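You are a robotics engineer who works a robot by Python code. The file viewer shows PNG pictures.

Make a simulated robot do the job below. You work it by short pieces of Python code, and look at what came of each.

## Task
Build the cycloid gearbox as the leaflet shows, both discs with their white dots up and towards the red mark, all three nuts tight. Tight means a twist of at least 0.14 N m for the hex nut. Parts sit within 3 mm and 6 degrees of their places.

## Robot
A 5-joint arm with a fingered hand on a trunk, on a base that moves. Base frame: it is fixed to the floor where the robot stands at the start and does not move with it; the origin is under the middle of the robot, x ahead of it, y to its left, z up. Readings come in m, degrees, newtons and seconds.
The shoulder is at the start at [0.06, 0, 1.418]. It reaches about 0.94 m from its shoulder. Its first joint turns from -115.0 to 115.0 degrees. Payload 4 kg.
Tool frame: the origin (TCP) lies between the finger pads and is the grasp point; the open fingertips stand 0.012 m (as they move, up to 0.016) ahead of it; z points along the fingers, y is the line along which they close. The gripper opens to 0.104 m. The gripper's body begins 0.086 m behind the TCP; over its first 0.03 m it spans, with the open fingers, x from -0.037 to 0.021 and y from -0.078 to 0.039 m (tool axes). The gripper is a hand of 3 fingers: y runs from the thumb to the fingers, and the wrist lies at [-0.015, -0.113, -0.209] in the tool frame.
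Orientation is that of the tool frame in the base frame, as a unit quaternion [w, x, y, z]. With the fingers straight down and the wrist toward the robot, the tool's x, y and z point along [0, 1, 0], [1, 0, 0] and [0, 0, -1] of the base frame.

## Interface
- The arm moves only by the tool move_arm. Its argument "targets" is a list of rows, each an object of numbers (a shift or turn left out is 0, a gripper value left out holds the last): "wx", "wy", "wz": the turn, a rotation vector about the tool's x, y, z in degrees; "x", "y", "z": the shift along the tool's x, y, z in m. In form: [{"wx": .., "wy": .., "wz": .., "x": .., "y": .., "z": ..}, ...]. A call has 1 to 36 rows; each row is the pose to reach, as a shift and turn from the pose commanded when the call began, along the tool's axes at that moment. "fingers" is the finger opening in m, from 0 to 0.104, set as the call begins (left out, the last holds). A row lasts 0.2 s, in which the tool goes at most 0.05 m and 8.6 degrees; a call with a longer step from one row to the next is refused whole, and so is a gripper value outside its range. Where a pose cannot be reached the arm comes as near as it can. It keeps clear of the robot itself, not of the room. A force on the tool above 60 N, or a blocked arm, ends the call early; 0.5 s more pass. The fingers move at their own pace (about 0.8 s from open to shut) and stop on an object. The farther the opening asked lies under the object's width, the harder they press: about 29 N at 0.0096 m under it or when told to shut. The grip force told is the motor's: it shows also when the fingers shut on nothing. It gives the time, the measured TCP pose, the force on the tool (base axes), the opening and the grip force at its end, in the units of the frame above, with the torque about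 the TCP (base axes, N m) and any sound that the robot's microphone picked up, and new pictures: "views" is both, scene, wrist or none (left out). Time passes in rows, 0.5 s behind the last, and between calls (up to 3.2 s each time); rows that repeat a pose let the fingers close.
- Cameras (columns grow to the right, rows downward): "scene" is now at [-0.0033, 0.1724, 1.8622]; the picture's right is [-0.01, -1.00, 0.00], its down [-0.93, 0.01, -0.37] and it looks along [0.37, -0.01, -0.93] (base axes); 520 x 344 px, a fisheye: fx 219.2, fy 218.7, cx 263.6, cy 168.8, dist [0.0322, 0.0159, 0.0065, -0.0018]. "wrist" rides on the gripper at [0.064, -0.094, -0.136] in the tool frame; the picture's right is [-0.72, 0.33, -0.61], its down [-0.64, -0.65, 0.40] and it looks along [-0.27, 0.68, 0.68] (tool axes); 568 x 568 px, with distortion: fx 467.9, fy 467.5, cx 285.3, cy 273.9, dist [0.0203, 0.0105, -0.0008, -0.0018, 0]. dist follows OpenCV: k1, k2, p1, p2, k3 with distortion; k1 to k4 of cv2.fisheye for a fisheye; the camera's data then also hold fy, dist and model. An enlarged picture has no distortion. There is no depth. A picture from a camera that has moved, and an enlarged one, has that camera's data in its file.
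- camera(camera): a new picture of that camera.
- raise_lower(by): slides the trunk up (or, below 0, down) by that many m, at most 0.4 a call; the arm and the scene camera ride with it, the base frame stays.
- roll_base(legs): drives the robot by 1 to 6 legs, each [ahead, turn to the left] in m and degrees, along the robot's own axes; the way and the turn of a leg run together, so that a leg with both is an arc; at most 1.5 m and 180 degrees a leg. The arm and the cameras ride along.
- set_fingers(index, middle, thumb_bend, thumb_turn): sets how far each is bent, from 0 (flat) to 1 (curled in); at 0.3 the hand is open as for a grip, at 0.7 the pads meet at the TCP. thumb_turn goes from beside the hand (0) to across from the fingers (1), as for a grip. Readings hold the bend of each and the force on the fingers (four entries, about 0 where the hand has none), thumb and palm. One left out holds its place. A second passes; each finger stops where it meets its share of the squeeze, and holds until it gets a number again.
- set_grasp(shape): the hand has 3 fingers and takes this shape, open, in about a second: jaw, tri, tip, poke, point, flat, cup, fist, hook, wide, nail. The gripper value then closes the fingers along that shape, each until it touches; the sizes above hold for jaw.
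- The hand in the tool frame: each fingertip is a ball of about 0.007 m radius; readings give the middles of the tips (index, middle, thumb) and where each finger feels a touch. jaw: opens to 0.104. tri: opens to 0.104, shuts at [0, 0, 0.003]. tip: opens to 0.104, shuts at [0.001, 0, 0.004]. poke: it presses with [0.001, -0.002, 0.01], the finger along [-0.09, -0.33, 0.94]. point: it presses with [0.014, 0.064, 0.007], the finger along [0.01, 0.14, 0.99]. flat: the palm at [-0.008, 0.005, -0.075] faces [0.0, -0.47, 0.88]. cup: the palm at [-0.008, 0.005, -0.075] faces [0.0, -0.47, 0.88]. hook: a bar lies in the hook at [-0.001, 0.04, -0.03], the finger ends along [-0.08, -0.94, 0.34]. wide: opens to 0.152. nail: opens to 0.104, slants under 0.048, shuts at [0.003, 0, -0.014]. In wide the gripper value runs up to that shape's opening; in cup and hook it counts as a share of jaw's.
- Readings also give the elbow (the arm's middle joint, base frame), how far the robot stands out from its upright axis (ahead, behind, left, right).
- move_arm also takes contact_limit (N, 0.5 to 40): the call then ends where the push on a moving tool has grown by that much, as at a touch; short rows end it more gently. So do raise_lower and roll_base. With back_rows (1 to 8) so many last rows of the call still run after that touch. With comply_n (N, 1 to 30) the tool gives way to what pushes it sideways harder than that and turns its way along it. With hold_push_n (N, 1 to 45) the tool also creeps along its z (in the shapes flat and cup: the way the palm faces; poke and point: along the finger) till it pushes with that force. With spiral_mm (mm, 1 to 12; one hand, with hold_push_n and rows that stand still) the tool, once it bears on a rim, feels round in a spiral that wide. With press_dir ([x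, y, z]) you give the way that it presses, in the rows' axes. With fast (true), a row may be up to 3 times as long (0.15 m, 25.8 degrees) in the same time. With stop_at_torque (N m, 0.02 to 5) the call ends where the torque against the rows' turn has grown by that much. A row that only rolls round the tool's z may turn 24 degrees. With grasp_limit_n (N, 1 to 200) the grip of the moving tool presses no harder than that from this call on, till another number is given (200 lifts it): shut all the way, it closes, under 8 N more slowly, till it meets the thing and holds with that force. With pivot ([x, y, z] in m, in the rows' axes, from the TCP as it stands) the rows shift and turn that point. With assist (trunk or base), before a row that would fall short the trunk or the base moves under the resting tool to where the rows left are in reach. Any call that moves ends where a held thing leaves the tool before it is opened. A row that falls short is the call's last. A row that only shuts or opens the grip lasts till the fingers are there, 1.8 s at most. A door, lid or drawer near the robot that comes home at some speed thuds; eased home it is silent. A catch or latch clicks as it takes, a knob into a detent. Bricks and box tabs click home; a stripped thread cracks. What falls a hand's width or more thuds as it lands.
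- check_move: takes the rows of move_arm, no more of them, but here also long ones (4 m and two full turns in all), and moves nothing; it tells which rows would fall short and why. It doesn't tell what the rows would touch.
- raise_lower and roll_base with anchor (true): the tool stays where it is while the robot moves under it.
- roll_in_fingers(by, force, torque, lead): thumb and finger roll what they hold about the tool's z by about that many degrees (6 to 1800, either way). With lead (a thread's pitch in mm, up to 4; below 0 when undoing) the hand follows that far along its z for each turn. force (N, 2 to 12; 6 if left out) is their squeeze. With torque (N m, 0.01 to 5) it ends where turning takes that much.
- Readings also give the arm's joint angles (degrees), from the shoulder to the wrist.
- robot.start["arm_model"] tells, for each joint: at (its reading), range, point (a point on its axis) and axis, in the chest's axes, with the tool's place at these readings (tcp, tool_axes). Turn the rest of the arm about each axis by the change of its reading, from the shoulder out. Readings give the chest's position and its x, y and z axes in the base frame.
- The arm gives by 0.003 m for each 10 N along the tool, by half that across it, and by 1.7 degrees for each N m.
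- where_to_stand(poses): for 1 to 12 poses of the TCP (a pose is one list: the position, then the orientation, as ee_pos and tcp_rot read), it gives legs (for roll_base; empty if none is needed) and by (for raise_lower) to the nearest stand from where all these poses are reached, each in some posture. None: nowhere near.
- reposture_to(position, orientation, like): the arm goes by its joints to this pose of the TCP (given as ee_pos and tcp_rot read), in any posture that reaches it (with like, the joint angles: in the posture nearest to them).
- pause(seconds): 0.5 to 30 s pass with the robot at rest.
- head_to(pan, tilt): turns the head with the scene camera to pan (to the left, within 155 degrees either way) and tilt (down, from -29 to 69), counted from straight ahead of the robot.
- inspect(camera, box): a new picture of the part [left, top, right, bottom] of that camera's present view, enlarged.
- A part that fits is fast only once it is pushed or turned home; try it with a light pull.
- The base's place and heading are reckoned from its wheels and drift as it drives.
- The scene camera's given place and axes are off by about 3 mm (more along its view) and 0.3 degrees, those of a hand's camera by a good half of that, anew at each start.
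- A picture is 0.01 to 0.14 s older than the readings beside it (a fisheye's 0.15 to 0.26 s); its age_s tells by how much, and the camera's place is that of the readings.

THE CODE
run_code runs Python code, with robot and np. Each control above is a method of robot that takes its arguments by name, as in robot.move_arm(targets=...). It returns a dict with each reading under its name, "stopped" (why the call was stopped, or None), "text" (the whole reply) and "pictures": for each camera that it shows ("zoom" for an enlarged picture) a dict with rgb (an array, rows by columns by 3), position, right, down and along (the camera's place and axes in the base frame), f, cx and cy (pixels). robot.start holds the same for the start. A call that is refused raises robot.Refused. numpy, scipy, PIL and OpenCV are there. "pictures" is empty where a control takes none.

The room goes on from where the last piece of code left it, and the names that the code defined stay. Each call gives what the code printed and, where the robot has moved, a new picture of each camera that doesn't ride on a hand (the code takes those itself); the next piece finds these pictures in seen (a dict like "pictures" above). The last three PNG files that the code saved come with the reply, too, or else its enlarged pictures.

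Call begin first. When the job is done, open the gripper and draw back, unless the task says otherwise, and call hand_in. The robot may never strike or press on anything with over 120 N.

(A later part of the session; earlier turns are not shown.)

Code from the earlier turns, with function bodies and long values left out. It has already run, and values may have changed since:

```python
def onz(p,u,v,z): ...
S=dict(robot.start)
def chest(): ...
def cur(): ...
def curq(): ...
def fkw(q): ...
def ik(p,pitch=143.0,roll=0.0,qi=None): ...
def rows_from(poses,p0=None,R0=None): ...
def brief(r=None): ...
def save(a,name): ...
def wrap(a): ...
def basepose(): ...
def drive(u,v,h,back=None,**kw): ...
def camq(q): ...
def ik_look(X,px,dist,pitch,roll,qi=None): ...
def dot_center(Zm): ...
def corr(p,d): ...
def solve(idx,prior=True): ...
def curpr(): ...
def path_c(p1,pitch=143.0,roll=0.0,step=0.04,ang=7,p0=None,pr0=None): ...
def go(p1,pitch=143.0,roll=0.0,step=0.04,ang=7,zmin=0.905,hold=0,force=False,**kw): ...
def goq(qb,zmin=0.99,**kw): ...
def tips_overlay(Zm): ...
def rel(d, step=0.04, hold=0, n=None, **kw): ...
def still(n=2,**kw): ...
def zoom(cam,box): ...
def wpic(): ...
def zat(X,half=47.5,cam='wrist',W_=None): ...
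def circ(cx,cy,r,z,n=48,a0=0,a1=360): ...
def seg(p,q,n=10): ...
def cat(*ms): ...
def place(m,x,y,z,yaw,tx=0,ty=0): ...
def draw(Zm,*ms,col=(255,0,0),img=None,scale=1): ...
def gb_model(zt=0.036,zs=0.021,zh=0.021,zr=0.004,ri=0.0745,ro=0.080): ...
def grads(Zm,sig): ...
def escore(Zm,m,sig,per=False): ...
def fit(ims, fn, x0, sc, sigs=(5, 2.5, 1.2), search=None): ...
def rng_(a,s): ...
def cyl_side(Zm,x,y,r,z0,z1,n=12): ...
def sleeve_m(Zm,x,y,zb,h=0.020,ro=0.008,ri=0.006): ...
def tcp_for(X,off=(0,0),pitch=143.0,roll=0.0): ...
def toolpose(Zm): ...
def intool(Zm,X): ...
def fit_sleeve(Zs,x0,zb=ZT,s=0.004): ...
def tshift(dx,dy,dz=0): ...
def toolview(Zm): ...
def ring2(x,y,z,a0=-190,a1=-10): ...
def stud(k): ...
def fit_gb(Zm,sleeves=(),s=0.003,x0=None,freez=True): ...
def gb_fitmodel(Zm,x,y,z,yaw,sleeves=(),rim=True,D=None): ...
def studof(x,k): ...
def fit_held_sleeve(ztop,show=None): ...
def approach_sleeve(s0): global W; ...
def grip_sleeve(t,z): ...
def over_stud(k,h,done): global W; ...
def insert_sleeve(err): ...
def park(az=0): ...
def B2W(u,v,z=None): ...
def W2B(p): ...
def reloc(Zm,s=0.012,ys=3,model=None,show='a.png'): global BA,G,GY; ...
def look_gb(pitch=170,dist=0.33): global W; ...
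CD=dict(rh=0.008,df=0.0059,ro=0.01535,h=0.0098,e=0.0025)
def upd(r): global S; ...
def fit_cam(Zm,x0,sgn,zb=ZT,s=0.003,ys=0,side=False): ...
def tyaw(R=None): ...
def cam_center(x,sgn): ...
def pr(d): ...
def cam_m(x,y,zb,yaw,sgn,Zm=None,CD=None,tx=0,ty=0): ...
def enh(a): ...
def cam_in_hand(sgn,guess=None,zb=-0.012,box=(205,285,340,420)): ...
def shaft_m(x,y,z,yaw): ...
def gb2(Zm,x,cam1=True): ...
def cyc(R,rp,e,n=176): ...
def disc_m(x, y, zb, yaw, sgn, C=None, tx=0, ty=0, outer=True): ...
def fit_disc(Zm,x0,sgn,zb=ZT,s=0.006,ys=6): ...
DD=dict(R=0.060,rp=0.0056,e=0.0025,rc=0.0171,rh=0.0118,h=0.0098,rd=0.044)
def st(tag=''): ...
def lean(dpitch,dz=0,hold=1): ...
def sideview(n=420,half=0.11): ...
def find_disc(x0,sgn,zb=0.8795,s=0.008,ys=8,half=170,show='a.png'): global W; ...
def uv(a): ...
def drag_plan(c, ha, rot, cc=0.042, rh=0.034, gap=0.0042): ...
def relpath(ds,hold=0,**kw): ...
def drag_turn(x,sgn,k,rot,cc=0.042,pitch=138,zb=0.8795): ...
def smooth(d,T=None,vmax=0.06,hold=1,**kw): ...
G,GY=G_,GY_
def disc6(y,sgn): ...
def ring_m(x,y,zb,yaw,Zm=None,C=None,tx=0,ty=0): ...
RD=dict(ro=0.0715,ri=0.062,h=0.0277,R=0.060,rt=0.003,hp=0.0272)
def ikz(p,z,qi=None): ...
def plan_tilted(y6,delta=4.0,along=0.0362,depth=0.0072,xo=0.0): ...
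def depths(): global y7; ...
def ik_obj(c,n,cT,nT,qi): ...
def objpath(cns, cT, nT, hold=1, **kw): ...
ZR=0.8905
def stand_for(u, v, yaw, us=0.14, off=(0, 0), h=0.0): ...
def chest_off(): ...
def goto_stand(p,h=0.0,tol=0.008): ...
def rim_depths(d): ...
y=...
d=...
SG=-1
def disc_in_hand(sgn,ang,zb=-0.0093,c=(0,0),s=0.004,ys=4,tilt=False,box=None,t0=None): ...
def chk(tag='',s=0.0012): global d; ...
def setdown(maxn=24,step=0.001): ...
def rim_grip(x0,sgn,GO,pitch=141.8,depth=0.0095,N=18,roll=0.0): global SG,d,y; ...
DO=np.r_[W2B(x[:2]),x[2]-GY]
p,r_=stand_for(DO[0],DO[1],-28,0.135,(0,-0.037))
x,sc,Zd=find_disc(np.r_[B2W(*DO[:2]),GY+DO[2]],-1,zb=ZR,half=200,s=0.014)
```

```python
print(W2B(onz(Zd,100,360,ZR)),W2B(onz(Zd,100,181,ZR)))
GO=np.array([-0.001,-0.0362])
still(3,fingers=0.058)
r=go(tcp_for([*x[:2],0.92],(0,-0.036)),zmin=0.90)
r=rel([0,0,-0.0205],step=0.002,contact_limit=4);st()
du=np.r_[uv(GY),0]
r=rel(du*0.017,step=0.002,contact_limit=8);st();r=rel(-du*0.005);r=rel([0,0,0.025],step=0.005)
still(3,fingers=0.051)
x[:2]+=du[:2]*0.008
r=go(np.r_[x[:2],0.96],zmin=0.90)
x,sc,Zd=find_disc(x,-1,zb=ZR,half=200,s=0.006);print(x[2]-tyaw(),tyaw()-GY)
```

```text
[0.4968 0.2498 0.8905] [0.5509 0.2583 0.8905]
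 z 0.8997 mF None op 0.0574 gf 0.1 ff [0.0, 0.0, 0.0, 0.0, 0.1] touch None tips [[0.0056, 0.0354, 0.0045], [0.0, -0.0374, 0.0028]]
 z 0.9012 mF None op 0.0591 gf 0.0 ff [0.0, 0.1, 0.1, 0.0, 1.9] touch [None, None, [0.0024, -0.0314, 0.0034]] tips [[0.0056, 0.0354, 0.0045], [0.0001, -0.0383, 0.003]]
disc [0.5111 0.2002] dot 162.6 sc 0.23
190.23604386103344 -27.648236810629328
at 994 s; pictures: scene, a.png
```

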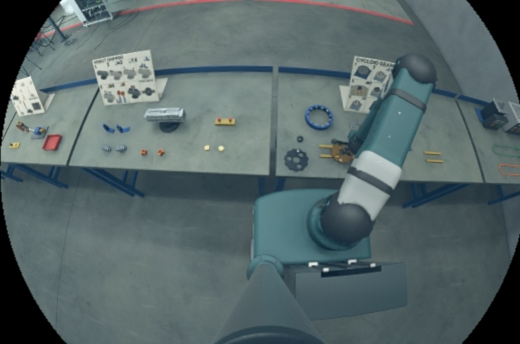

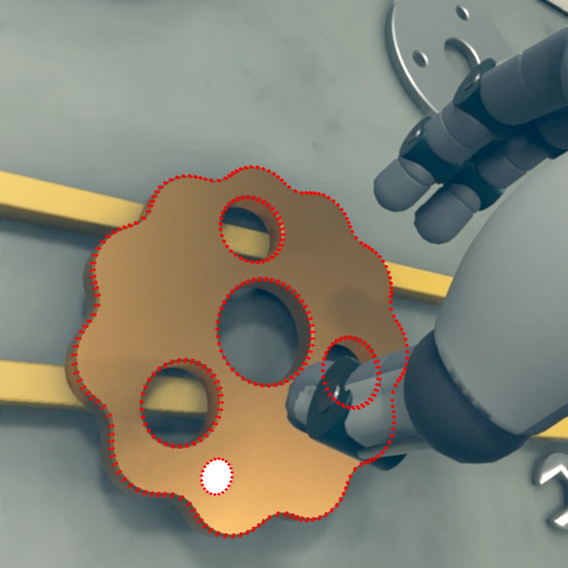

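```python
r=go(tcp_for([*x[:2],0.92],(0,-0.036)),zmin=0.90)
r=rel([0,0,-0.0195],step=0.002,contact_limit=4)
r=rel(du*0.014,step=0.002,contact_limit=8);st();r=rel(-du*0.005);r=rel([0,0,0.025],step=0.005)
x[:2]+=du[:2]*0.007
def hole_grip(x0,sgn,GO,zb,pitch=139.0,depth=0.0063,N=26,nup=8):
    global d,y,SG
    SG=sgn
    r=go(tcp_for([*x0[:2],zb+0.035],GO,pitch),pitch,zmin=0.90)
    Zd=zoom('wrist',[0,200,368,568]);y,sc=fit(Zd,lambda y:disc_m(y[0],y[1],y[3],y[2],sgn),[*x0[:3],zb],[5e-4,5e-4,0.5,5e-4],sigs=(3.5,2,1.2),search=[rng_(0.006,0.001)]*2+[rng_(3,1.5)]);pt,Rt=toolpose(Zd)
    yv=np.r_[uv(tyaw(Rt)),0];xv=np.r_[uv(tyaw(Rt)+90),0]
    mid=np.r_[y[:2],y[3]+DD['h']-depth]-xv*GO[0]-yv*GO[1];e=mid-(pt+Rt@[0,0,0.0035]);print(W2B(y[:2]),y[3],sc,e,y[2]-tyaw(Rt));assert sc>0.12
    r=rel([e[0],e[1],0]);r=rel([0,0,e[2]],step=0.002,contact_limit=4);st('pre')
    still(8,fingers=0.0,grasp_limit_n=N);st('shut')
    d=disc_in_hand(sgn,y[2]-tyaw(Rt),zb=-0.009,c=GO,tilt=True,t0=(143-pitch,0));print(rim_depths(d))
    for i in range(nup):
        r=rel([0,0,0.0018],hold=2);chk('up')
        if r['stopped'] or S['opening']<0.02 or min(rim_depths(d))<2.0: break
    save(d['im'],'a.png');st()
hole_grip(x,-1,GO,ZR)
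```

```text
z 0.9003 mF None op 0.0523 gf 0.1 ff [0.0, 0.0, 0.0, 0.0, 2.2] touch [None, None, [0.0034, -0.0302, 0.0032]] tips [[0.0064, 0.0323, 0.0038], [-0.0013, -0.0348, 0.0035]]
[0.5154 0.1994] 0.8906636589527357 0.1587419158208858 [-0.0028 -0.0008 -0.0294] 189.6689928736252
pre z 0.8985 mF None op 0.0505 gf 0.1 ff [0.0, 0.0, 0.0, 0.0, 0.1] touch None tips [[0.0064, 0.0323, 0.0038], [0.0008, -0.0332, 0.0026]]
shut z 0.8984 mF [0.82, -0.4, 0.2] op 0.0301 gf 18.1 ff [13.3, 5.6, 0.0, 0.0, 17.0] touch [[0.007, 0.018, 0.0041], [-0.0078, 0.0155, 0.0033], [0.0011, -0.0222, 0.0027]] tips [[0.0061, 0.0219, 0.0041], [0.0006, -0.027, 0.0037]]
disc c [ -1.34 -36.88] ang -170.11 sc 0.13 zb -4.31 tilt [ 4.2  -0.19]
[5.3, 4.7, 8.5]
up 0.899 [-0.19, -0.16, -2.11] 0.0294 [16.4, 6.4, 0.0, 0.0, 23.5, 0.0] disc c [ -1.1  -37.24] ang -169.88 sc 0.13 zb -4.66 tilt [ 3.86 -0.34]
   depths [5.6, 4.5, 7.3]
up 0.9001 [-0.33, -0.68, -3.3] 0.0276 [17.1, 7.7, 0.1, 0.0, 24.0, 0.0] disc c [ -1.58 -37.36] ang -170.32 sc 0.13 zb -5.47 tilt [ 2.8  -0.93]
   depths [5.0, 4.6, 7.1]
up 0.9024 [-0.23, -0.21, -4.52] 0.0277 [17.1, 7.2, 0.0, 0.0, 23.2, 0.0] disc c [ -0.48 -37.71] ang -171.58 sc 0.14 zb -6.38 tilt [ 1.62 -1.55]
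   depths [6.2, 4.7, 6.3]
up 0.9042 [0.03, 0.06, -5.66] 0.0269 [17.1, 6.9, 0.0, 0.1, 22.6, 0.0] disc c [  0.01 -37.89] ang -171.94 sc 0.14 zb -7.13 tilt [ 0.88 -1.98]
   depths [6.3, 5.1, 5.6]
up 0.9038 [0.29, 0.19, -5.86] 0.027 [17.2, 6.8, 0.0, 0.0, 22.6, 0.1] disc c [  0.62 -38.08] ang -172.64 sc 0.15 zb -8.00 tilt [ 0.02 -2.44]
   depths [6.3, 5.0, 4.9]
up 0.9069 [0.25, -0.16, -6.04] 0.027 [17.0, 7.0, 0.1, 0.0, 23.3, 0.0] disc c [  0.98 -38.35] ang -172.84 sc 0.16 zb -9.15 tilt [-1.22 -1.24]
   depths [6.3, 5.3, 4.0]
up 0.9112 [0.11, -0.08, -6.23] 0.027 [17.4, 7.7, 0.0, 0.0, 24.2, 0.0] disc c [  0.25 -38.12] ang -172.10 sc 0.15 zb -8.79 tilt [-0.83 -1.1 ]
   depths [6.3, 5.3, 5.3]
up 0.9127 [0.18, 0.71, -6.13] 0.027 [17.4, 7.8, 0.1, 0.1, 24.3, 0.0] disc c [  0.18 -38.16] ang -172.02 sc 0.15 zb -8.75 tilt [-0.81 -1.23]
   depths [6.3, 5.3, 5.3]
 z 0.9127 mF [0.18, 0.71, -6.13] op 0.027 gf 25.8 ff [17.4, 7.8, 0.1, 0.1, 24.3] touch [[0.0054, 0.0179, 0.0036], [-0.0077, 0.0155, 0.0041], [-0.0003, -0.0221, 0.0032]] tips [[0.0063, 0.0213, 0.0043], [0.0005, -0.0265, 0.0041]]
at 1014 s; pictures: scene, a.png
```

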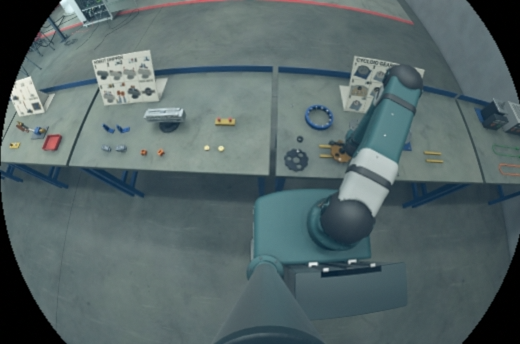

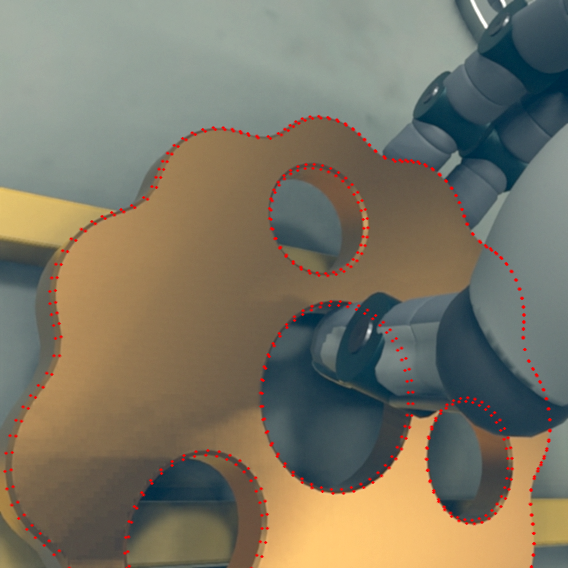

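```python
def relpose(dp=0,dr=0,dxyz=(0,0,0),n=6,pivot=(0,0,0),hold=1,**kw):
    p0,Rm=cur();pi,ro=curpr();q,_=ik(p0,pi,ro);R0=fkw(q)[1];pv=np.array(pivot,float);X0=p0+R0@pv;ps=[]
    for t in np.arange(1,n+1)/n:
        s=(1-np.cos(np.pi*t))/2;X=X0+np.array(dxyz)*s;p=X-R0@pv
        for _ in range(3):
            q,ok=ik(p,pi+dp*s,ro+dr*s,q);R=fkw(q)[1];p=X-R@pv
        ps.append((p,R))
    r=upd(robot.move_arm(targets=rows_from(ps+[ps[-1]]*hold,p0,R0),**kw))
    if r['stopped']: print('STOP',r['stopped'])
    return r
relpose(4.8,0,(0,0,0.002),pivot=(0,-0.038,0.005));chk('level')
relpath([[0,0,0.012],[0,0,0],[0,0,0.012],[0,0,0],[0,0,0.012],[0,0,0]],hold=2);chk('zshake')
tv=np.r_[uv(GY+90),0]
relpath([tv*0.02,tv*0,tv*0.02,tv*0,du*0.012,du*0,du*0.012,du*0],hold=2);chk('xyshake')
save(d['im'],'a.png');print(curpr())
```

```text
level 0.9113 None 0.027 [17.8, 7.9, 0.0, 0.0, 24.2, 0.0] disc c [  0.22 -38.08] ang -172.13 sc 0.14 zb -9.01 tilt [-1.  -1.1]
   depths [6.2, 5.3, 5.1]
zshake 0.9115 [0.42, -0.19, -6.48] 0.027 [17.9, 7.8, 0.1, 0.1, 24.3, 0.0] disc c [  0.12 -38.09] ang -171.97 sc 0.14 zb -9.27 tilt [-1.25 -1.06]
   depths [6.2, 5.3, 4.9]
xyshake 0.9101 [0.1, 0.22, -6.21] 0.0268 [17.8, 7.2, 0.0, 0.0, 23.9, 0.1] disc c [ -0.69 -38.04] ang -171.21 sc 0.14 zb -9.70 tilt [-1.63 -1.2 ]
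   depths [6.2, 5.4, 3.3]
(np.float64(143.79999999999998), np.float64(-0.2))
at 1020 s; pictures: scene, a.png
```

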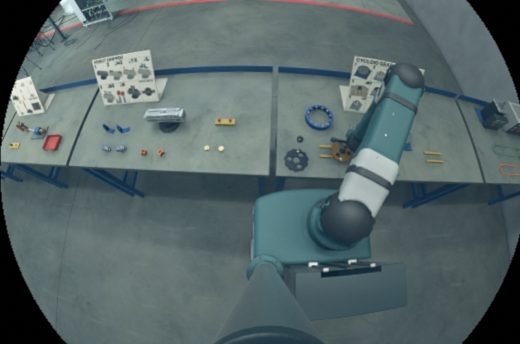

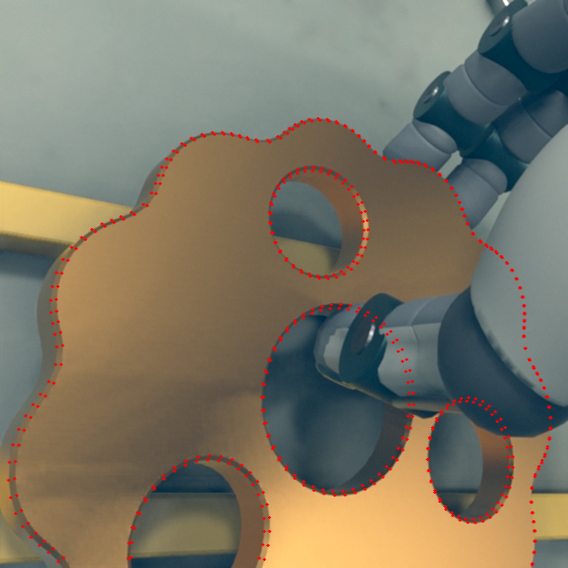

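```python
setdown();still(4,fingers=0.051);r=rel([0,0,0.04],step=0.008)
r=go(np.r_[y[:2],0.96],zmin=0.92)
x,sc,Zd=find_disc(y[:3],-1,zb=ZR,half=200,s=0.008);DO=np.r_[W2B(x[:2]),x[2]-GY]
park(0)
for j1 in (-70,-80,-88,100,110):
    ps=[]
    for a in np.linspace(0,j1,8)[1:]: ps.append(fkw([a,22,135,-14,0]))
    ps.append(fkw([j1,50,105,-12,0]));ps.append(fkw([j1,66,100,-23,0]))
    print(j1,robot.check_move(targets=rows_from(ps))['text'][:300])
```

```text
down z 0.8988 mF [-1.12, 0.42, -0.78] op 0.0269 gf 26.1 ff [18.0, 5.6, 0.0, 0.1, 23.9] touch [[0.0057, 0.0177, 0.004], [-0.0085, 0.0153, 0.0038], [0.0, -0.0222, 0.0025]] tips [[0.006, 0.0205, 0.0041], [0.0002, -0.026, 0.0034]]
disc [0.5144 0.2001] dot 161.3 sc 0.23
-70 every row is in reach
fingertips at the last pose, as now bent (base frame): [[-0.145, 0.973, 0.915], [-0.127, 0.974, 0.915], [-0.132, 0.907, 0.916]]
-80 every row is in reach
fingertips at the last pose, as now bent (base frame): [[-0.246, 0.949, 0.916], [-0.229, 0.954, 0.916], [-0.222, 0.887, 0.917]]
-88 every row is in reach
fingertips at the last pose, as now bent (base frame): [[-0.323, 0.918, 0.916], [-0.307, 0.926, 0.916], [-0.291, 0.86, 0.917]]
100 every row is in reach
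fingertips at the last pose, as now bent (base frame): [[0.12, -0.181, 0.918], [0.103, -0.186, 0.918], [0.096, -0.118, 0.919]]
110 every row is in reach
fingertips at the last pose, as now bent (base frame): [[0.019, -0.204, 0.918], [0.001, -0.206, 0.918], [0.006, -0.138, 0.919]]
at 1040 s; pictures: scene, a.png
```

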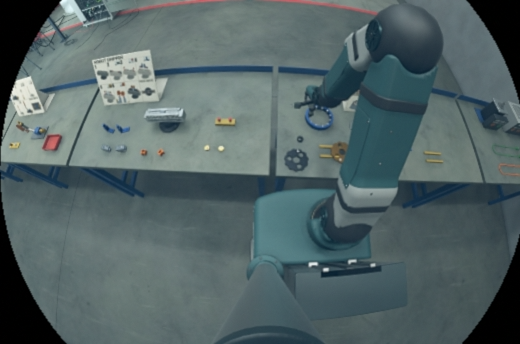

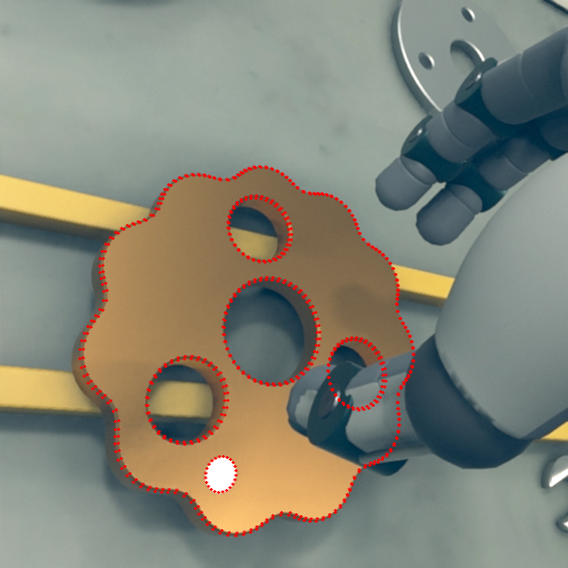

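```python
def chest_off(): return np.zeros(2)
def face(h):
    b=basepose();dh=wrap(h-b[2])
    if abs(dh)>0.7: upd(robot.roll_base(legs=[[0,float(dh)]]))
def along_to(v):
    b=basepose();L=(v-b[1])/np.sin(np.radians(b[2]))
    r=upd(robot.roll_base(legs=[[float(L),0]]));print('base',basepose(),r['stopped'])
def shoulder(): c,C=chest();return W2B(c+C@[0.06,0,0])
face(-90);face(-90);print(basepose(),shoulder())
p,r_=stand_for(DO[0],DO[1],-28,shoulder()[0],(0,-0.037),-90);print(p,r_)
along_to(p[1]);face(-90)
r=goq([-55,40,120,-17,0],zmin=1.0)
Zg=look_gb(160,0.36);reloc(Zg,s=0.015);print(basepose(),shoulder())
r=go(B2W(0.55,0.10,1.05),zmin=0.99);r=go(B2W(DO[0],DO[1],0.96),zmin=0.93)
x,sc,Zd=find_disc(np.r_[B2W(*DO[:2]),GY+DO[2]],-1,zb=ZR,half=200,s=0.014,show='b.png');print(x[2]-tyaw(),tyaw()-GY)
```

```text
[  0.0725   0.3777 -90.1693] [0.0715 0.3219 1.3611]
[0.0715 0.4787] 0.5306864005639826
base [  0.0702   0.4817 -90.2693] None
reloc [ -7.1608 -10.2249] -1.608260457933408 0.19015962518687538
[  0.0636   0.4718 -88.661 ] [0.0664 0.414  1.3609]
disc [0.5145 0.1976] dot 162.0 sc 0.23
189.2920261169396 -27.335140889651026
at 1054 s; pictures: scene, a.png, b.png
```

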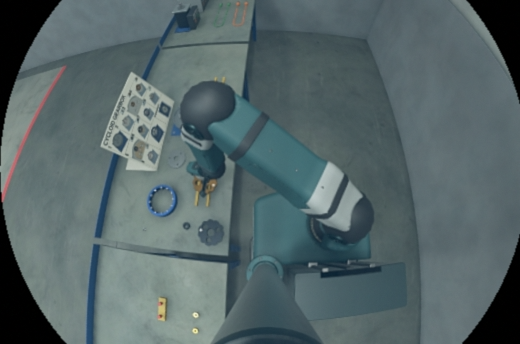

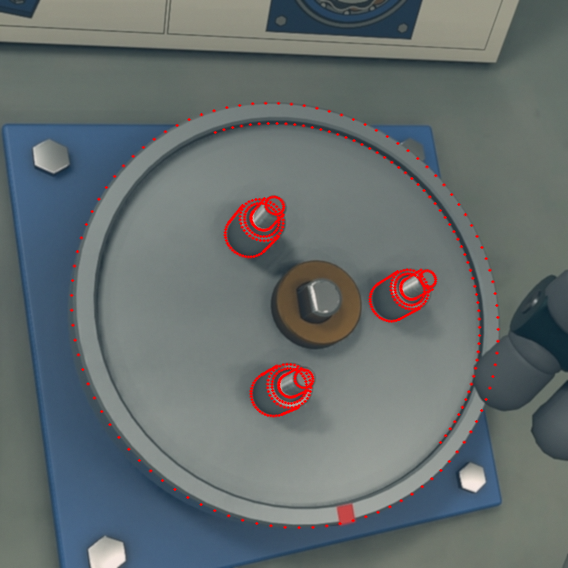

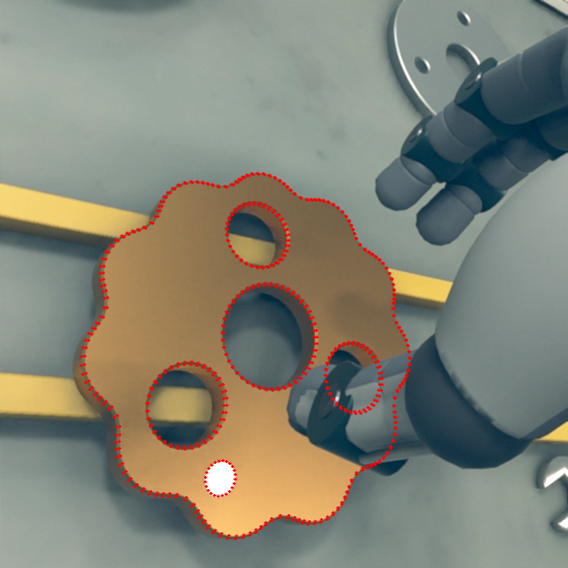

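```python
def hole_grip(x0,sgn,GO,zb,pitch=138.5,depth=0.0066,N=28,nup=8):
    global d,y,SG
    SG=sgn
    r=go(tcp_for([*x0[:2],zb+0.035],GO,pitch),pitch,zmin=0.90)
    Zd=zoom('wrist',[0,200,368,568]);y,sc=fit(Zd,lambda y:disc_m(y[0],y[1],y[3],y[2],sgn),[*x0[:3],zb],[5e-4,5e-4,0.5,5e-4],sigs=(3.5,2,1.2),search=[rng_(0.006,0.001)]*2+[rng_(3,1.5)]);pt,Rt=toolpose(Zd)
    yv=np.r_[uv(tyaw(Rt)),0];xv=np.r_[uv(tyaw(Rt)+90),0]
    mid=np.r_[y[:2],y[3]+DD['h']-depth]-xv*GO[0]-yv*GO[1];e=mid-(pt+Rt@[0,0,0.0035]);print(W2B(y[:2]),y[3],sc,e,y[2]-tyaw(Rt));assert sc>0.12
    r=rel([e[0],e[1],0]);r=rel([0,0,e[2]],step=0.002,contact_limit=4);st('pre')
    d=disc_in_hand(sgn,y[2]-tyaw(Rt),zb=-0.0045,c=GO,tilt=True,t0=(143-pitch,0));dp=rim_depths(d);print(dp)
    dz=np.mean([dp[0],dp[1],dp[2],dp[2]])/1000-depth
    if abs(dz)>0.0007: rel([0,0,dz])
    still(14,fingers=0.0,grasp_limit_n=N);st('shut');chk()
    for i in range(nup):
        r=rel([0,0,0.0018],hold=2);chk('up')
        if r['stopped'] or S['opening']<0.02 or min(rim_depths(d))<2.0: break
    save(d['im'],'a.png');st()
hole_grip(x,-1,GO,ZR)
```

```text
[0.5138 0.1977] 0.8909734150853352 0.1524960703698958 [-0.0017 -0.0003 -0.0296] 189.29927963967398
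pre z 0.8971 mF None op 0.0515 gf 0.1 ff [0.0, 0.1, 0.0, 0.0, 0.0] touch None tips [[0.0058, 0.0335, 0.005], [0.0008, -0.034, 0.0029]]
disc c [ -2.16 -36.06] ang -170.71 sc 0.13 zb -3.04 tilt [4.34 0.09]
[6.5, 5.1, 9.5]
shut z 0.8993 mF [0.91, -0.64, 0.2] op 0.0307 gf 22.0 ff [14.7, 6.6, 0.0, 0.1, 20.2] touch [[0.0048, 0.0192, 0.004], [-0.0093, 0.0177, 0.0044], [0.0001, -0.0207, 0.0026]] tips [[0.0061, 0.0229, 0.0032], [-0.0013, -0.025, 0.0027]]
 0.8993 [0.91, -0.64, 0.2] 0.0307 [14.7, 6.6, 0.0, 0.1, 20.2, 0.0] disc c [ -2.12 -35.68] ang -170.47 sc 0.13 zb -4.71 tilt [4.29 0.12]
   depths [3.9, 3.9, 7.0]
up 0.8995 [-0.25, -1.22, -1.56] 0.0283 [19.5, 8.2, 0.0, 0.0, 27.8, 0.1] disc c [ -1.93 -36.04] ang -170.25 sc 0.13 zb -4.80 tilt [ 4.35 -0.17]
   depths [4.6, 4.7, 6.6]
up 0.8996 [-0.45, -0.91, -3.53] 0.0281 [19.1, 8.1, 0.0, 0.1, 26.7, 0.1] disc c [ -1.13 -36.35] ang -171.45 sc 0.14 zb -5.88 tilt [ 3.11 -0.63]
   depths [4.8, 4.7, 5.8]
up 0.9024 [0.52, -0.23, -4.69] 0.0281 [18.8, 8.2, 0.0, 0.1, 25.9, 0.1] disc c [  0.43 -36.67] ang -173.22 sc 0.14 zb -6.65 tilt [ 2.16 -1.13]
   depths [5.0, 4.8, 5.1]
up 0.9034 [0.21, -0.13, -6.05] 0.0276 [19.1, 9.2, 0.1, 0.1, 26.3, 0.1] disc c [  1.98 -37.09] ang -175.27 sc 0.15 zb -7.47 tilt [ 0.94 -1.67]
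   depths [5.5, 6.2, 4.9]
up 0.9042 [-0.27, 0.36, -6.02] 0.027 [18.7, 9.3, 0.0, 0.0, 26.3, 0.0] disc c [  1.5  -37.09] ang -174.76 sc 0.15 zb -7.86 tilt [ 0.59 -1.26]
   depths [5.4, 6.3, 5.2]
up 0.9073 [-0.16, 0.05, -6.04] 0.0267 [18.4, 9.6, 0.0, 0.1, 26.6, 0.0] disc c [ -0.04 -37.33] ang -172.81 sc 0.15 zb -8.70 tilt [-0.28 -0.76]
   depths [5.5, 6.4, 5.2]
up 0.911 [-0.01, -0.15, -6.38] 0.0269 [18.4, 9.4, 0.0, 0.2, 26.7, 0.0] disc c [ -0.09 -37.34] ang -172.69 sc 0.16 zb -9.62 tilt [-1.12  0.09]
   depths [5.3, 6.5, 4.4]
up 0.9117 [0.04, -0.29, -6.24] 0.0269 [18.2, 9.3, 0.0, 0.0, 26.5, 0.0] disc c [ -0.2  -37.36] ang -172.54 sc 0.16 zb -9.64 tilt [-1.15  0.09]
   depths [5.3, 6.5, 4.4]
 z 0.9117 mF [0.04, -0.29, -6.24] op 0.0269 gf 27.4 ff [18.2, 9.3, 0.0, 0.0, 26.5] touch [[0.0056, 0.0175, 0.0039], [-0.0088, 0.0176, 0.0045], [-0.0003, -0.0209, 0.0038]] tips [[0.0059, 0.0218, 0.004], [-0.0002, -0.0264, 0.004]]
at 1070 s; pictures: scene, a.png
```

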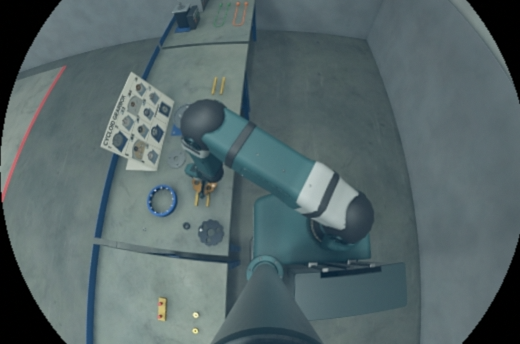

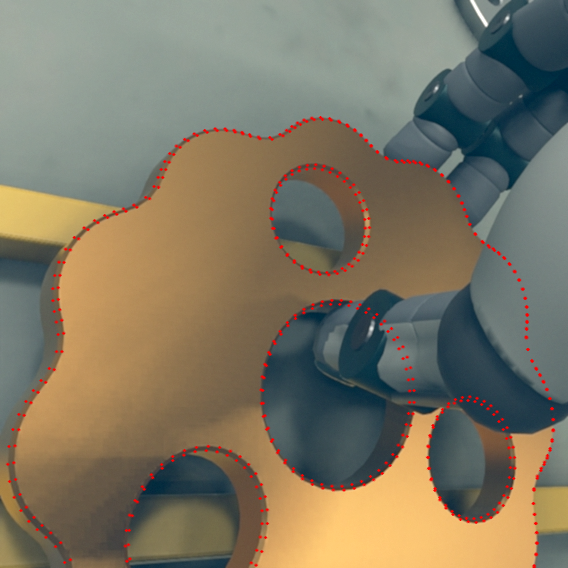

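```python
import inspect as _ins
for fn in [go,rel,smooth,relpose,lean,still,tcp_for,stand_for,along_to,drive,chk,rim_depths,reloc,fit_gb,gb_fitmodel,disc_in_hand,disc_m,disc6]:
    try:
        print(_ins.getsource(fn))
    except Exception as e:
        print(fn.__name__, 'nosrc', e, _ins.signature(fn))
print(DD,CD,RD)
brief(S) if False else None
print(d)
```

```text
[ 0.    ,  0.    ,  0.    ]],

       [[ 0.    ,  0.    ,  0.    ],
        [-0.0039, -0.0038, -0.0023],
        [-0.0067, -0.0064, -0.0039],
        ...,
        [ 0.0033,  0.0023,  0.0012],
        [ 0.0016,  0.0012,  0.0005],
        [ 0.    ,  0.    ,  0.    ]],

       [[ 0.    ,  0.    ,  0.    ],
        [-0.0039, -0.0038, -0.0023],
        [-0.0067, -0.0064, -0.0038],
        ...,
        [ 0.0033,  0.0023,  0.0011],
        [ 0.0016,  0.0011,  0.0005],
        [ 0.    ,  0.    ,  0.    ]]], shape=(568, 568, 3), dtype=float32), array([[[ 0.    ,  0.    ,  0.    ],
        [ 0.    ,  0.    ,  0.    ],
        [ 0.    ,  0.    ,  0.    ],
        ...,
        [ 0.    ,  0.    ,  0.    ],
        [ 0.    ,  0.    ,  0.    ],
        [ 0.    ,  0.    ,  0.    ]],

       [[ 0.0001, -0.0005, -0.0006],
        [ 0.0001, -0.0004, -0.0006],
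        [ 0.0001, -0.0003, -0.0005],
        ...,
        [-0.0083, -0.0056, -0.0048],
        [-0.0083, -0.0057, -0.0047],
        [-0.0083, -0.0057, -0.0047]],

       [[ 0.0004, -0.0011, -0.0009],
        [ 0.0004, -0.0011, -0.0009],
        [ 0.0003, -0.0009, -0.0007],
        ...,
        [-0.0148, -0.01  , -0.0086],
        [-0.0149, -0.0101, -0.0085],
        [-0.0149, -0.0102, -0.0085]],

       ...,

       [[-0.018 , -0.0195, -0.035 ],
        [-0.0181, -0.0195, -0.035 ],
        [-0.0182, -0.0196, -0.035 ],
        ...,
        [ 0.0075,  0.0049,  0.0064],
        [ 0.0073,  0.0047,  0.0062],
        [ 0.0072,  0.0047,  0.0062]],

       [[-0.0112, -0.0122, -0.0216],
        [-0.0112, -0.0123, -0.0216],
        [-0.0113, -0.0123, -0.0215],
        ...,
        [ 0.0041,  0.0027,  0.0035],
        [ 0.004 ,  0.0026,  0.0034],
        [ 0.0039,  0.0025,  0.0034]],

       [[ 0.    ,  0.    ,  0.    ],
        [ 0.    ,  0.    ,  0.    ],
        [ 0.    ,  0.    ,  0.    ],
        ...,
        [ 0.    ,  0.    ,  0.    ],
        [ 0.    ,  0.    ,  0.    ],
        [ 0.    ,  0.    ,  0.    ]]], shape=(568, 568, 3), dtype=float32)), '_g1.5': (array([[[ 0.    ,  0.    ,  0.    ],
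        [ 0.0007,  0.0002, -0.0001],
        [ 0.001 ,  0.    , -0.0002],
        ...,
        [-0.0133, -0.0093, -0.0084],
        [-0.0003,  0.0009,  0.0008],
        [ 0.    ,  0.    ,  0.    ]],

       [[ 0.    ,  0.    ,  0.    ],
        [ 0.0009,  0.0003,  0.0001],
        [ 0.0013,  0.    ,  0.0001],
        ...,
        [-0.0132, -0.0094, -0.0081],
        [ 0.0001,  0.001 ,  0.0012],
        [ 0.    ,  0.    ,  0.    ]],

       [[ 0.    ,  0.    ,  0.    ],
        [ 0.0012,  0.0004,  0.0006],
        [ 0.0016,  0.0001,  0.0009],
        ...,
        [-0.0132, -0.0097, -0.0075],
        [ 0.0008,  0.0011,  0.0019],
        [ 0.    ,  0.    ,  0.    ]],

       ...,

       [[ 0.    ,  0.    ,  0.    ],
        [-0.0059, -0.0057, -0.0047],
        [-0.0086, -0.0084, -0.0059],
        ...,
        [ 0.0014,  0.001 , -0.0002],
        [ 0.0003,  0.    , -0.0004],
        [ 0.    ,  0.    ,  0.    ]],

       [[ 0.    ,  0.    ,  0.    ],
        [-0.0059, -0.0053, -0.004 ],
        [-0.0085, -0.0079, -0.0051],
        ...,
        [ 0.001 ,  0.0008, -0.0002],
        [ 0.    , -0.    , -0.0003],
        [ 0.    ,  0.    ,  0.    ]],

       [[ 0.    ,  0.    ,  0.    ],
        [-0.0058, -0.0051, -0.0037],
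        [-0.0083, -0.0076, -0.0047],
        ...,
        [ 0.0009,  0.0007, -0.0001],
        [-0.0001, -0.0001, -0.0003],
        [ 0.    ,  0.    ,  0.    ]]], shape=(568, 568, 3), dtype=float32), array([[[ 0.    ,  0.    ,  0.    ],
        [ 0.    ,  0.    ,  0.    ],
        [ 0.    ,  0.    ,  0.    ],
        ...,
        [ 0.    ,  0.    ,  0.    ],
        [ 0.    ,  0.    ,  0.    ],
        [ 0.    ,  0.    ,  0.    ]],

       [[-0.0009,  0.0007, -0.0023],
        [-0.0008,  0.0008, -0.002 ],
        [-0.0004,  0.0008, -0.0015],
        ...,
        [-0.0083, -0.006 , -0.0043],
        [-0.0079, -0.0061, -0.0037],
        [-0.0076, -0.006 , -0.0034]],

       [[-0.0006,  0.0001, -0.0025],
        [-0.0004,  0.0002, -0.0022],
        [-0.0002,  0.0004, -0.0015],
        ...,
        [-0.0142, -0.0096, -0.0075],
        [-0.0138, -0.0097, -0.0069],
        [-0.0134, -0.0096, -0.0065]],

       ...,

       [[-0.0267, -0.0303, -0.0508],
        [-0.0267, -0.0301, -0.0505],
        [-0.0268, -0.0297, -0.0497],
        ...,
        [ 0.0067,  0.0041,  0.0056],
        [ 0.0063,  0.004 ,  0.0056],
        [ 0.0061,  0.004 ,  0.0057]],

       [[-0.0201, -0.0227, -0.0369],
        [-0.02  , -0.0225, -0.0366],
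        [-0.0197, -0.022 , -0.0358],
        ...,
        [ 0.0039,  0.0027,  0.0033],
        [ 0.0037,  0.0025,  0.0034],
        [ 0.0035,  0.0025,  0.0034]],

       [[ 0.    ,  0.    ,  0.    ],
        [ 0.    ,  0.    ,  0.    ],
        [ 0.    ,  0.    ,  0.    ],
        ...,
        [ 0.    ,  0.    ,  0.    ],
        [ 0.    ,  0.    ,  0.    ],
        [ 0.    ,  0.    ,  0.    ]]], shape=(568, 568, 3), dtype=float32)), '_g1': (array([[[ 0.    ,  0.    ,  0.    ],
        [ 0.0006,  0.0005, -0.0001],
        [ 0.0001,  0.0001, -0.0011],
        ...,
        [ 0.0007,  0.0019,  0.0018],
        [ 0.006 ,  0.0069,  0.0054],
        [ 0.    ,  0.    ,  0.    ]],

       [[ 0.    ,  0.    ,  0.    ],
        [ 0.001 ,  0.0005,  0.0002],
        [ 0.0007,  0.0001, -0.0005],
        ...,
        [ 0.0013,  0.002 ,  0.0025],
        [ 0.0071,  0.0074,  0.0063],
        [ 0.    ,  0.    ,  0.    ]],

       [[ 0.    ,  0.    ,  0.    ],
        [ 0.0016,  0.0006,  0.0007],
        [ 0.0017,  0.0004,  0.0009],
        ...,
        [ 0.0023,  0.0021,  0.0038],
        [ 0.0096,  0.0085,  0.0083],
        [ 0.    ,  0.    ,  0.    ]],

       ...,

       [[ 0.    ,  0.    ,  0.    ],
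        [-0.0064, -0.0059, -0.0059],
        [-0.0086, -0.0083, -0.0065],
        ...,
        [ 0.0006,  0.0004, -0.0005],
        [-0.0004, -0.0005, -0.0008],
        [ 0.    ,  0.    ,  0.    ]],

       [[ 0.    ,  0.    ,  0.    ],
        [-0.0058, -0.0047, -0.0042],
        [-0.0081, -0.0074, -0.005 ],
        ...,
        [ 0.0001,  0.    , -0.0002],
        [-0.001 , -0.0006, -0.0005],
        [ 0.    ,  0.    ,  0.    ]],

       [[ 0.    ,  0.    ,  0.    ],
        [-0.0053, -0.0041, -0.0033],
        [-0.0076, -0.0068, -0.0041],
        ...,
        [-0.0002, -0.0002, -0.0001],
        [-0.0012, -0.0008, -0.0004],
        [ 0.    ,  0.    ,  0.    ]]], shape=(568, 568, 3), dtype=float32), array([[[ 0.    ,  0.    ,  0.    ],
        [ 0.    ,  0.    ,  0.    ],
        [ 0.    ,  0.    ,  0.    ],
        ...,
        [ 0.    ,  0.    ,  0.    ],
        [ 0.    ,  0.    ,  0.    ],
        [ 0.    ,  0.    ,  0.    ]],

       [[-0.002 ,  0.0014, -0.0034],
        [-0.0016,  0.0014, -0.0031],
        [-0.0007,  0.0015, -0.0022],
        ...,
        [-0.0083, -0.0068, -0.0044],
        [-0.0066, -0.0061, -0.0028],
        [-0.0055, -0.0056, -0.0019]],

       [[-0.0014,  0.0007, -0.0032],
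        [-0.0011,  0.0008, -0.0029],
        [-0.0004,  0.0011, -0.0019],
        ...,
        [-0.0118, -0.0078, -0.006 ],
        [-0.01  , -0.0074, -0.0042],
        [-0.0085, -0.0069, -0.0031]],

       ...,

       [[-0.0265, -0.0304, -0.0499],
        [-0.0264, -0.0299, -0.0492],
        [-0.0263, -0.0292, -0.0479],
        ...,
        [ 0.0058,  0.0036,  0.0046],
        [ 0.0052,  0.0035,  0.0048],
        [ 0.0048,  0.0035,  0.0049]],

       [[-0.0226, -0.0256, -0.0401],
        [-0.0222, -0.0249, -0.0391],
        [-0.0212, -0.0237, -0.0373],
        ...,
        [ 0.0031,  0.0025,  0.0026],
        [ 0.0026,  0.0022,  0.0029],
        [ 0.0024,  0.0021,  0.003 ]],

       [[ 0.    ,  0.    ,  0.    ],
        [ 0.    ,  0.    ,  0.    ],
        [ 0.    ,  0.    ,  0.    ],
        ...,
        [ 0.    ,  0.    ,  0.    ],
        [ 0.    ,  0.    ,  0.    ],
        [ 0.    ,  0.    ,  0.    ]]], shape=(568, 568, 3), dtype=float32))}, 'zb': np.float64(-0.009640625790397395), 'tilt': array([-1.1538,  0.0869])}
at 1070 s; pictures: none, as the robot has not moved
```

```python
import inspect as _ins
print(basepose(),shoulder(),curpr(),W2B(cur()[0]),tyaw()-GY)
r=smooth([0,0,0.02],vmax=0.02)
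r=relpose(dp=-15.5,dxyz=(0,0,0.043),n=20)
chk('tilt');print(curpr(),W2B(cur()[0]))
p,R=cur();print('centre',W2B(p+R@[0,-0.0374,0.005]),'near',W2B(p+R@[0,-0.095,0.0096]))
print(stand_for(0.6476,-0.1408,-7.5,shoulder()[0],(0,-0.0374),-90))
save(d['im'],'a.png')
```

```text
[  0.0636   0.4718 -88.661 ] [0.0681 0.4142 1.3601] (np.float64(138.70000000000002), np.float64(0.2)) [0.5463 0.1829 0.9117] -27.668966611993714
tilt 0.9756 None 0.0269 [18.3, 7.7, 0.0, 0.1, 27.4, 0.0] disc c [ -0.07 -37.43] ang -172.26 sc 0.18 zb -10.34 tilt [-1.82  0.22]
   depths [5.3, 5.8, 2.5]
(np.float64(123.3), np.float64(0.2)) [0.5451 0.1812 0.9756]
centre [0.5154 0.1968 0.9582] near [0.4689 0.2214 0.9344]
(array([ 0.0681, -0.0196]), np.float64(0.6199281676741178))
at 1076 s; pictures: scene, a.png
```

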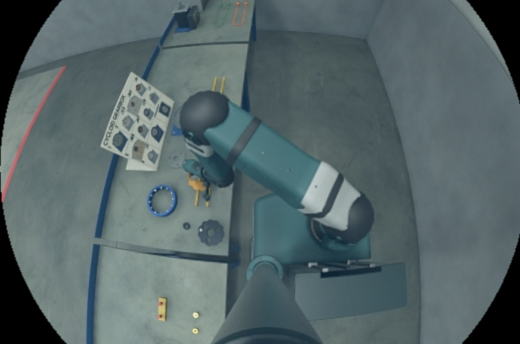

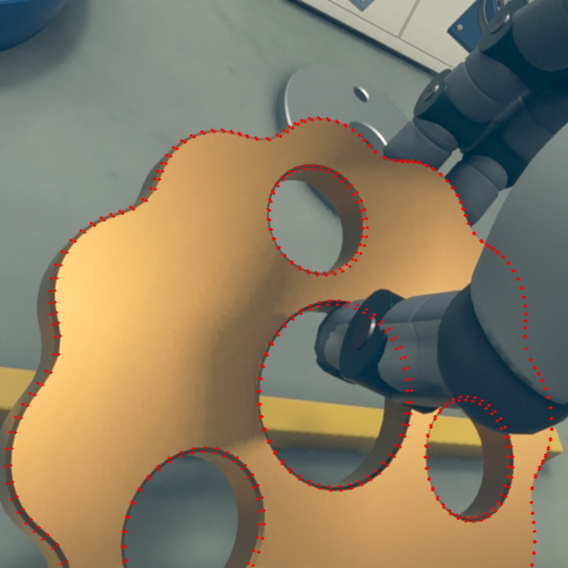

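```python
for i in range(3):
    still(2);chk('again');print(S['fingertips'])
save(d['im'],'a.png')
```

```text
again 0.9755 [-0.08, -0.08, -6.27] 0.0269 [18.3, 7.7, 0.0, 0.0, 27.3, 0.0] disc c [ -0.05 -37.44] ang -172.30 sc 0.18 zb -10.32 tilt [-1.8   0.19]
   depths [5.3, 5.8, 2.5]
[[0.0059, 0.0218, 0.004], [-0.0104, 0.0212, 0.0044], [0.0003, -0.0259, 0.0027]]
again 0.9755 [-0.49, -0.15, -6.25] 0.0269 [18.3, 7.7, 0.0, 0.0, 27.3, 0.1] disc c [ -0.05 -37.43] ang -172.29 sc 0.18 zb -10.32 tilt [-1.82  0.19]
   depths [5.3, 5.8, 2.5]
[[0.0059, 0.0218, 0.004], [-0.0104, 0.0212, 0.0044], [0.0003, -0.0259, 0.0027]]
again 0.9755 [0.16, 0.03, -6.43] 0.0269 [18.3, 7.7, 0.0, 0.0, 27.2, 0.0] disc c [ -0.04 -37.43] ang -172.29 sc 0.18 zb -10.32 tilt [-1.81  0.2 ]
   depths [5.3, 5.8, 2.5]
[[0.0059, 0.0218, 0.004], [-0.0104, 0.0212, 0.0044], [0.0003, -0.0259, 0.0027]]
at 1078 s; pictures: scene, a.png
```

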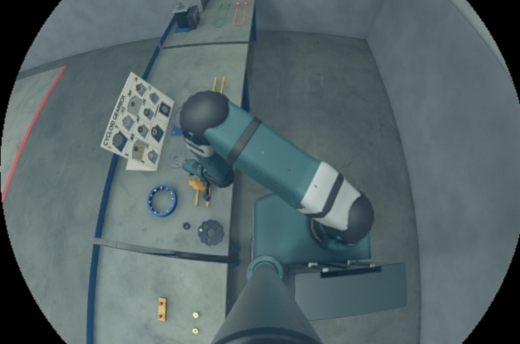

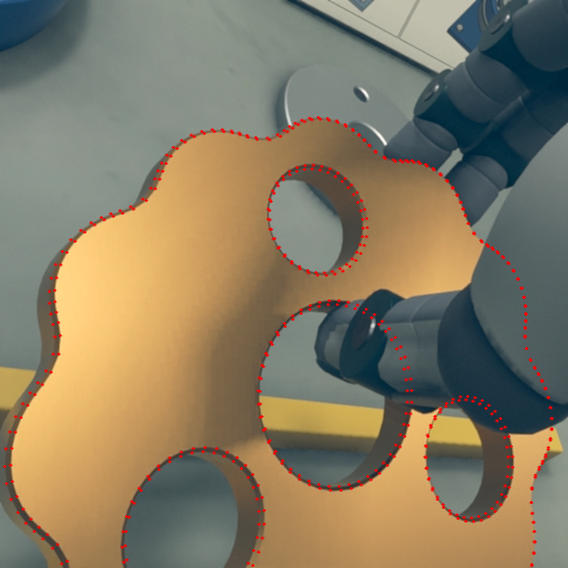

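```python
print(S['finger bends'] if 'finger bends' in S else [k for k in S.keys()])
for i in range(4):
    r=relpose(dp=15.5/4,dxyz=(0,0,-0.0125),n=8)
    chk('back');print(S['fingertips'],curpr())
```

```text
['stopped', 'text', 'clock', 'ee_pos', 'tcp_rot', 'wrist_force', 'torque', 'opening', 'grasp_force', 'shape', 'bend', 'finger forces', 'fingertips', 'joint angles', 'elbow', 'trunk travel left (down, up)', 'robot x, y, heading', 'stands out', 'chest position', 'chest axes', 'head pan, tilt', 'pictures', 'arm_model', "joints allow a turn about the tool's z of", 'stopped in row 11', 'stopped in row 9', 'stopped in row 12', 'stopped in row 18', 'fingers rolled', 'strokes', 'stopped in row 6', 'stopped in row 3', 'stopped in row 23', 'stopped in row 20', 'mean force', 'touch']
back 0.9617 None 0.0261 [18.8, 6.3, 0.1, 0.0, 26.6, 0.1] disc c [  0.46 -37.26] ang -173.15 sc 0.18 zb -10.61 tilt [-1.9  -0.31]
   depths [5.2, 5.5, 2.1]
[[0.0059, 0.0218, 0.004], [-0.0104, 0.0212, 0.0044], [0.0, -0.0252, 0.0025]] (np.float64(127.10000000000001), np.float64(-0.1))
back 0.9511 None 0.0261 [18.7, 6.3, 0.0, 0.0, 26.1, 0.0] disc c [  0.57 -37.24] ang -173.22 sc 0.18 zb -10.79 tilt [-2.05 -0.29]
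   depths [5.1, 5.4, 1.9]
[[0.0059, 0.0218, 0.004], [-0.0104, 0.0212, 0.0044], [0.0, -0.0252, 0.0025]] (np.float64(130.89999999999998), np.float64(0.1))
back 0.9383 None 0.0264 [19.2, 8.6, 0.0, 0.1, 28.0, 0.0] disc c [ -0.51 -37.02] ang -171.96 sc 0.16 zb -10.60 tilt [-1.84 -0.45]
   depths [5.1, 5.4, 2.0]
[[0.0059, 0.0218, 0.004], [-0.0104, 0.0212, 0.0044], [-0.0003, -0.0247, 0.0024]] (np.float64(134.60000000000002), np.float64(0.1))
back 0.9259 None 0.0261 [19.4, 8.6, 0.0, 0.0, 27.8, 0.0] disc c [ -0.52 -36.94] ang -171.88 sc 0.16 zb -10.64 tilt [-1.81 -0.39]
   depths [5.1, 5.3, 1.9]
[[0.0059, 0.0218, 0.004], [-0.0104, 0.0212, 0.0044], [-0.0003, -0.0247, 0.0024]] (np.float64(138.60000000000002), np.float64(0.2))
at 1086 s; pictures: scene, 1272_zoom.png, 1274_zoom.png, 1276_zoom.png
```

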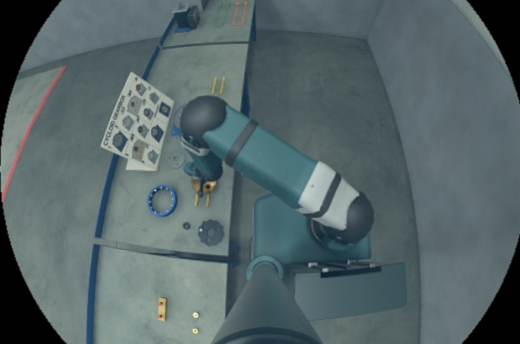

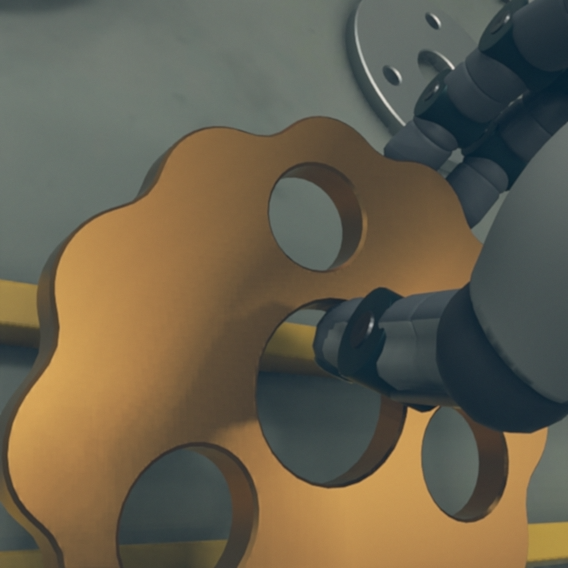

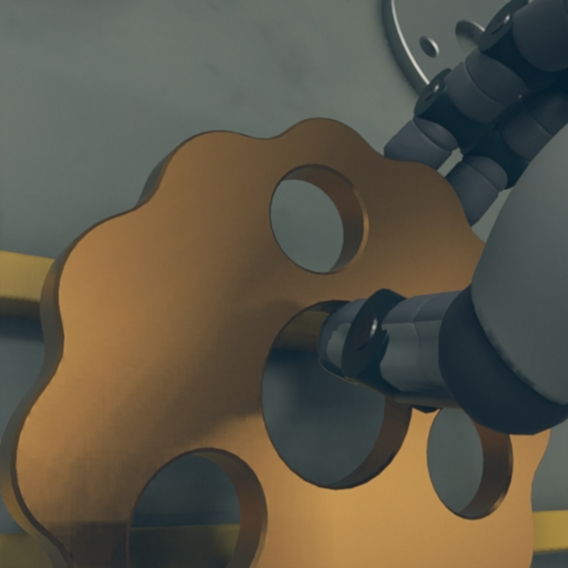

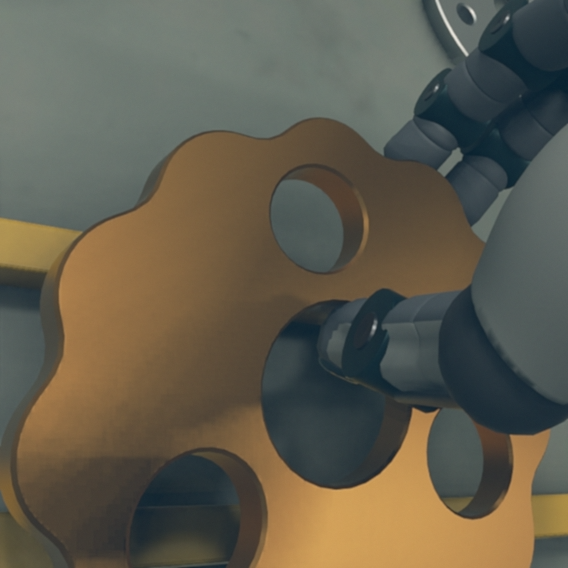

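```python
p,R=cur();print('centre',W2B(p+R@[0,-0.037,0.0106]),'near',W2B(p+R@[0,-0.095,0.0125]))
r=smooth([0,0,-0.012],vmax=0.01)
chk('low')
setdown()
chk('down')
p,R=cur();print('centre',W2B(p+R@[0,-0.037,0.0106]),'near',W2B(p+R@[0,-0.095,0.0125]))
save(d['im'],'a.png');print(S['bend'],S['touch'])
```

```text
centre [0.5143 0.1998 0.9125] near [0.4632 0.2265 0.9061]
low 0.9123 None 0.0261 [19.6, 7.9, 0.0, 0.0, 27.3, 0.0] disc c [  0.26 -36.98] ang -172.62 sc 0.16 zb -10.91 tilt [-2.07 -0.19]
   depths [5.0, 5.4, 2.1]
down z 0.9038 mF [-0.05, 0.52, -1.06] op 0.0262 gf 27.7 ff [19.6, 8.4, 0.0, 0.0, 28.1] touch [[0.005, 0.0188, 0.0044], [-0.0077, 0.0177, 0.0049], [0.0001, -0.0202, 0.0031]] tips [[0.0055, 0.023, 0.0042], [0.0005, -0.0239, 0.0035]]
down 0.9038 [-0.05, 0.52, -1.06] 0.0262 [19.6, 8.4, 0.0, 0.0, 28.1, 0.1] disc c [  0.77 -35.95] ang -173.18 sc 0.14 zb -8.16 tilt [ 1.7  -0.98]
   depths [4.2, 3.8, 4.8]
centre [0.5134 0.1993 0.8907] near [0.4623 0.2261 0.8849]
[0.57, 0.59, 0.56, 1.0] [[0.005, 0.0188, 0.0044], [-0.0077, 0.0177, 0.0049], [0.0001, -0.0202, 0.0031]]
at 1096 s; pictures: scene, a.png
```

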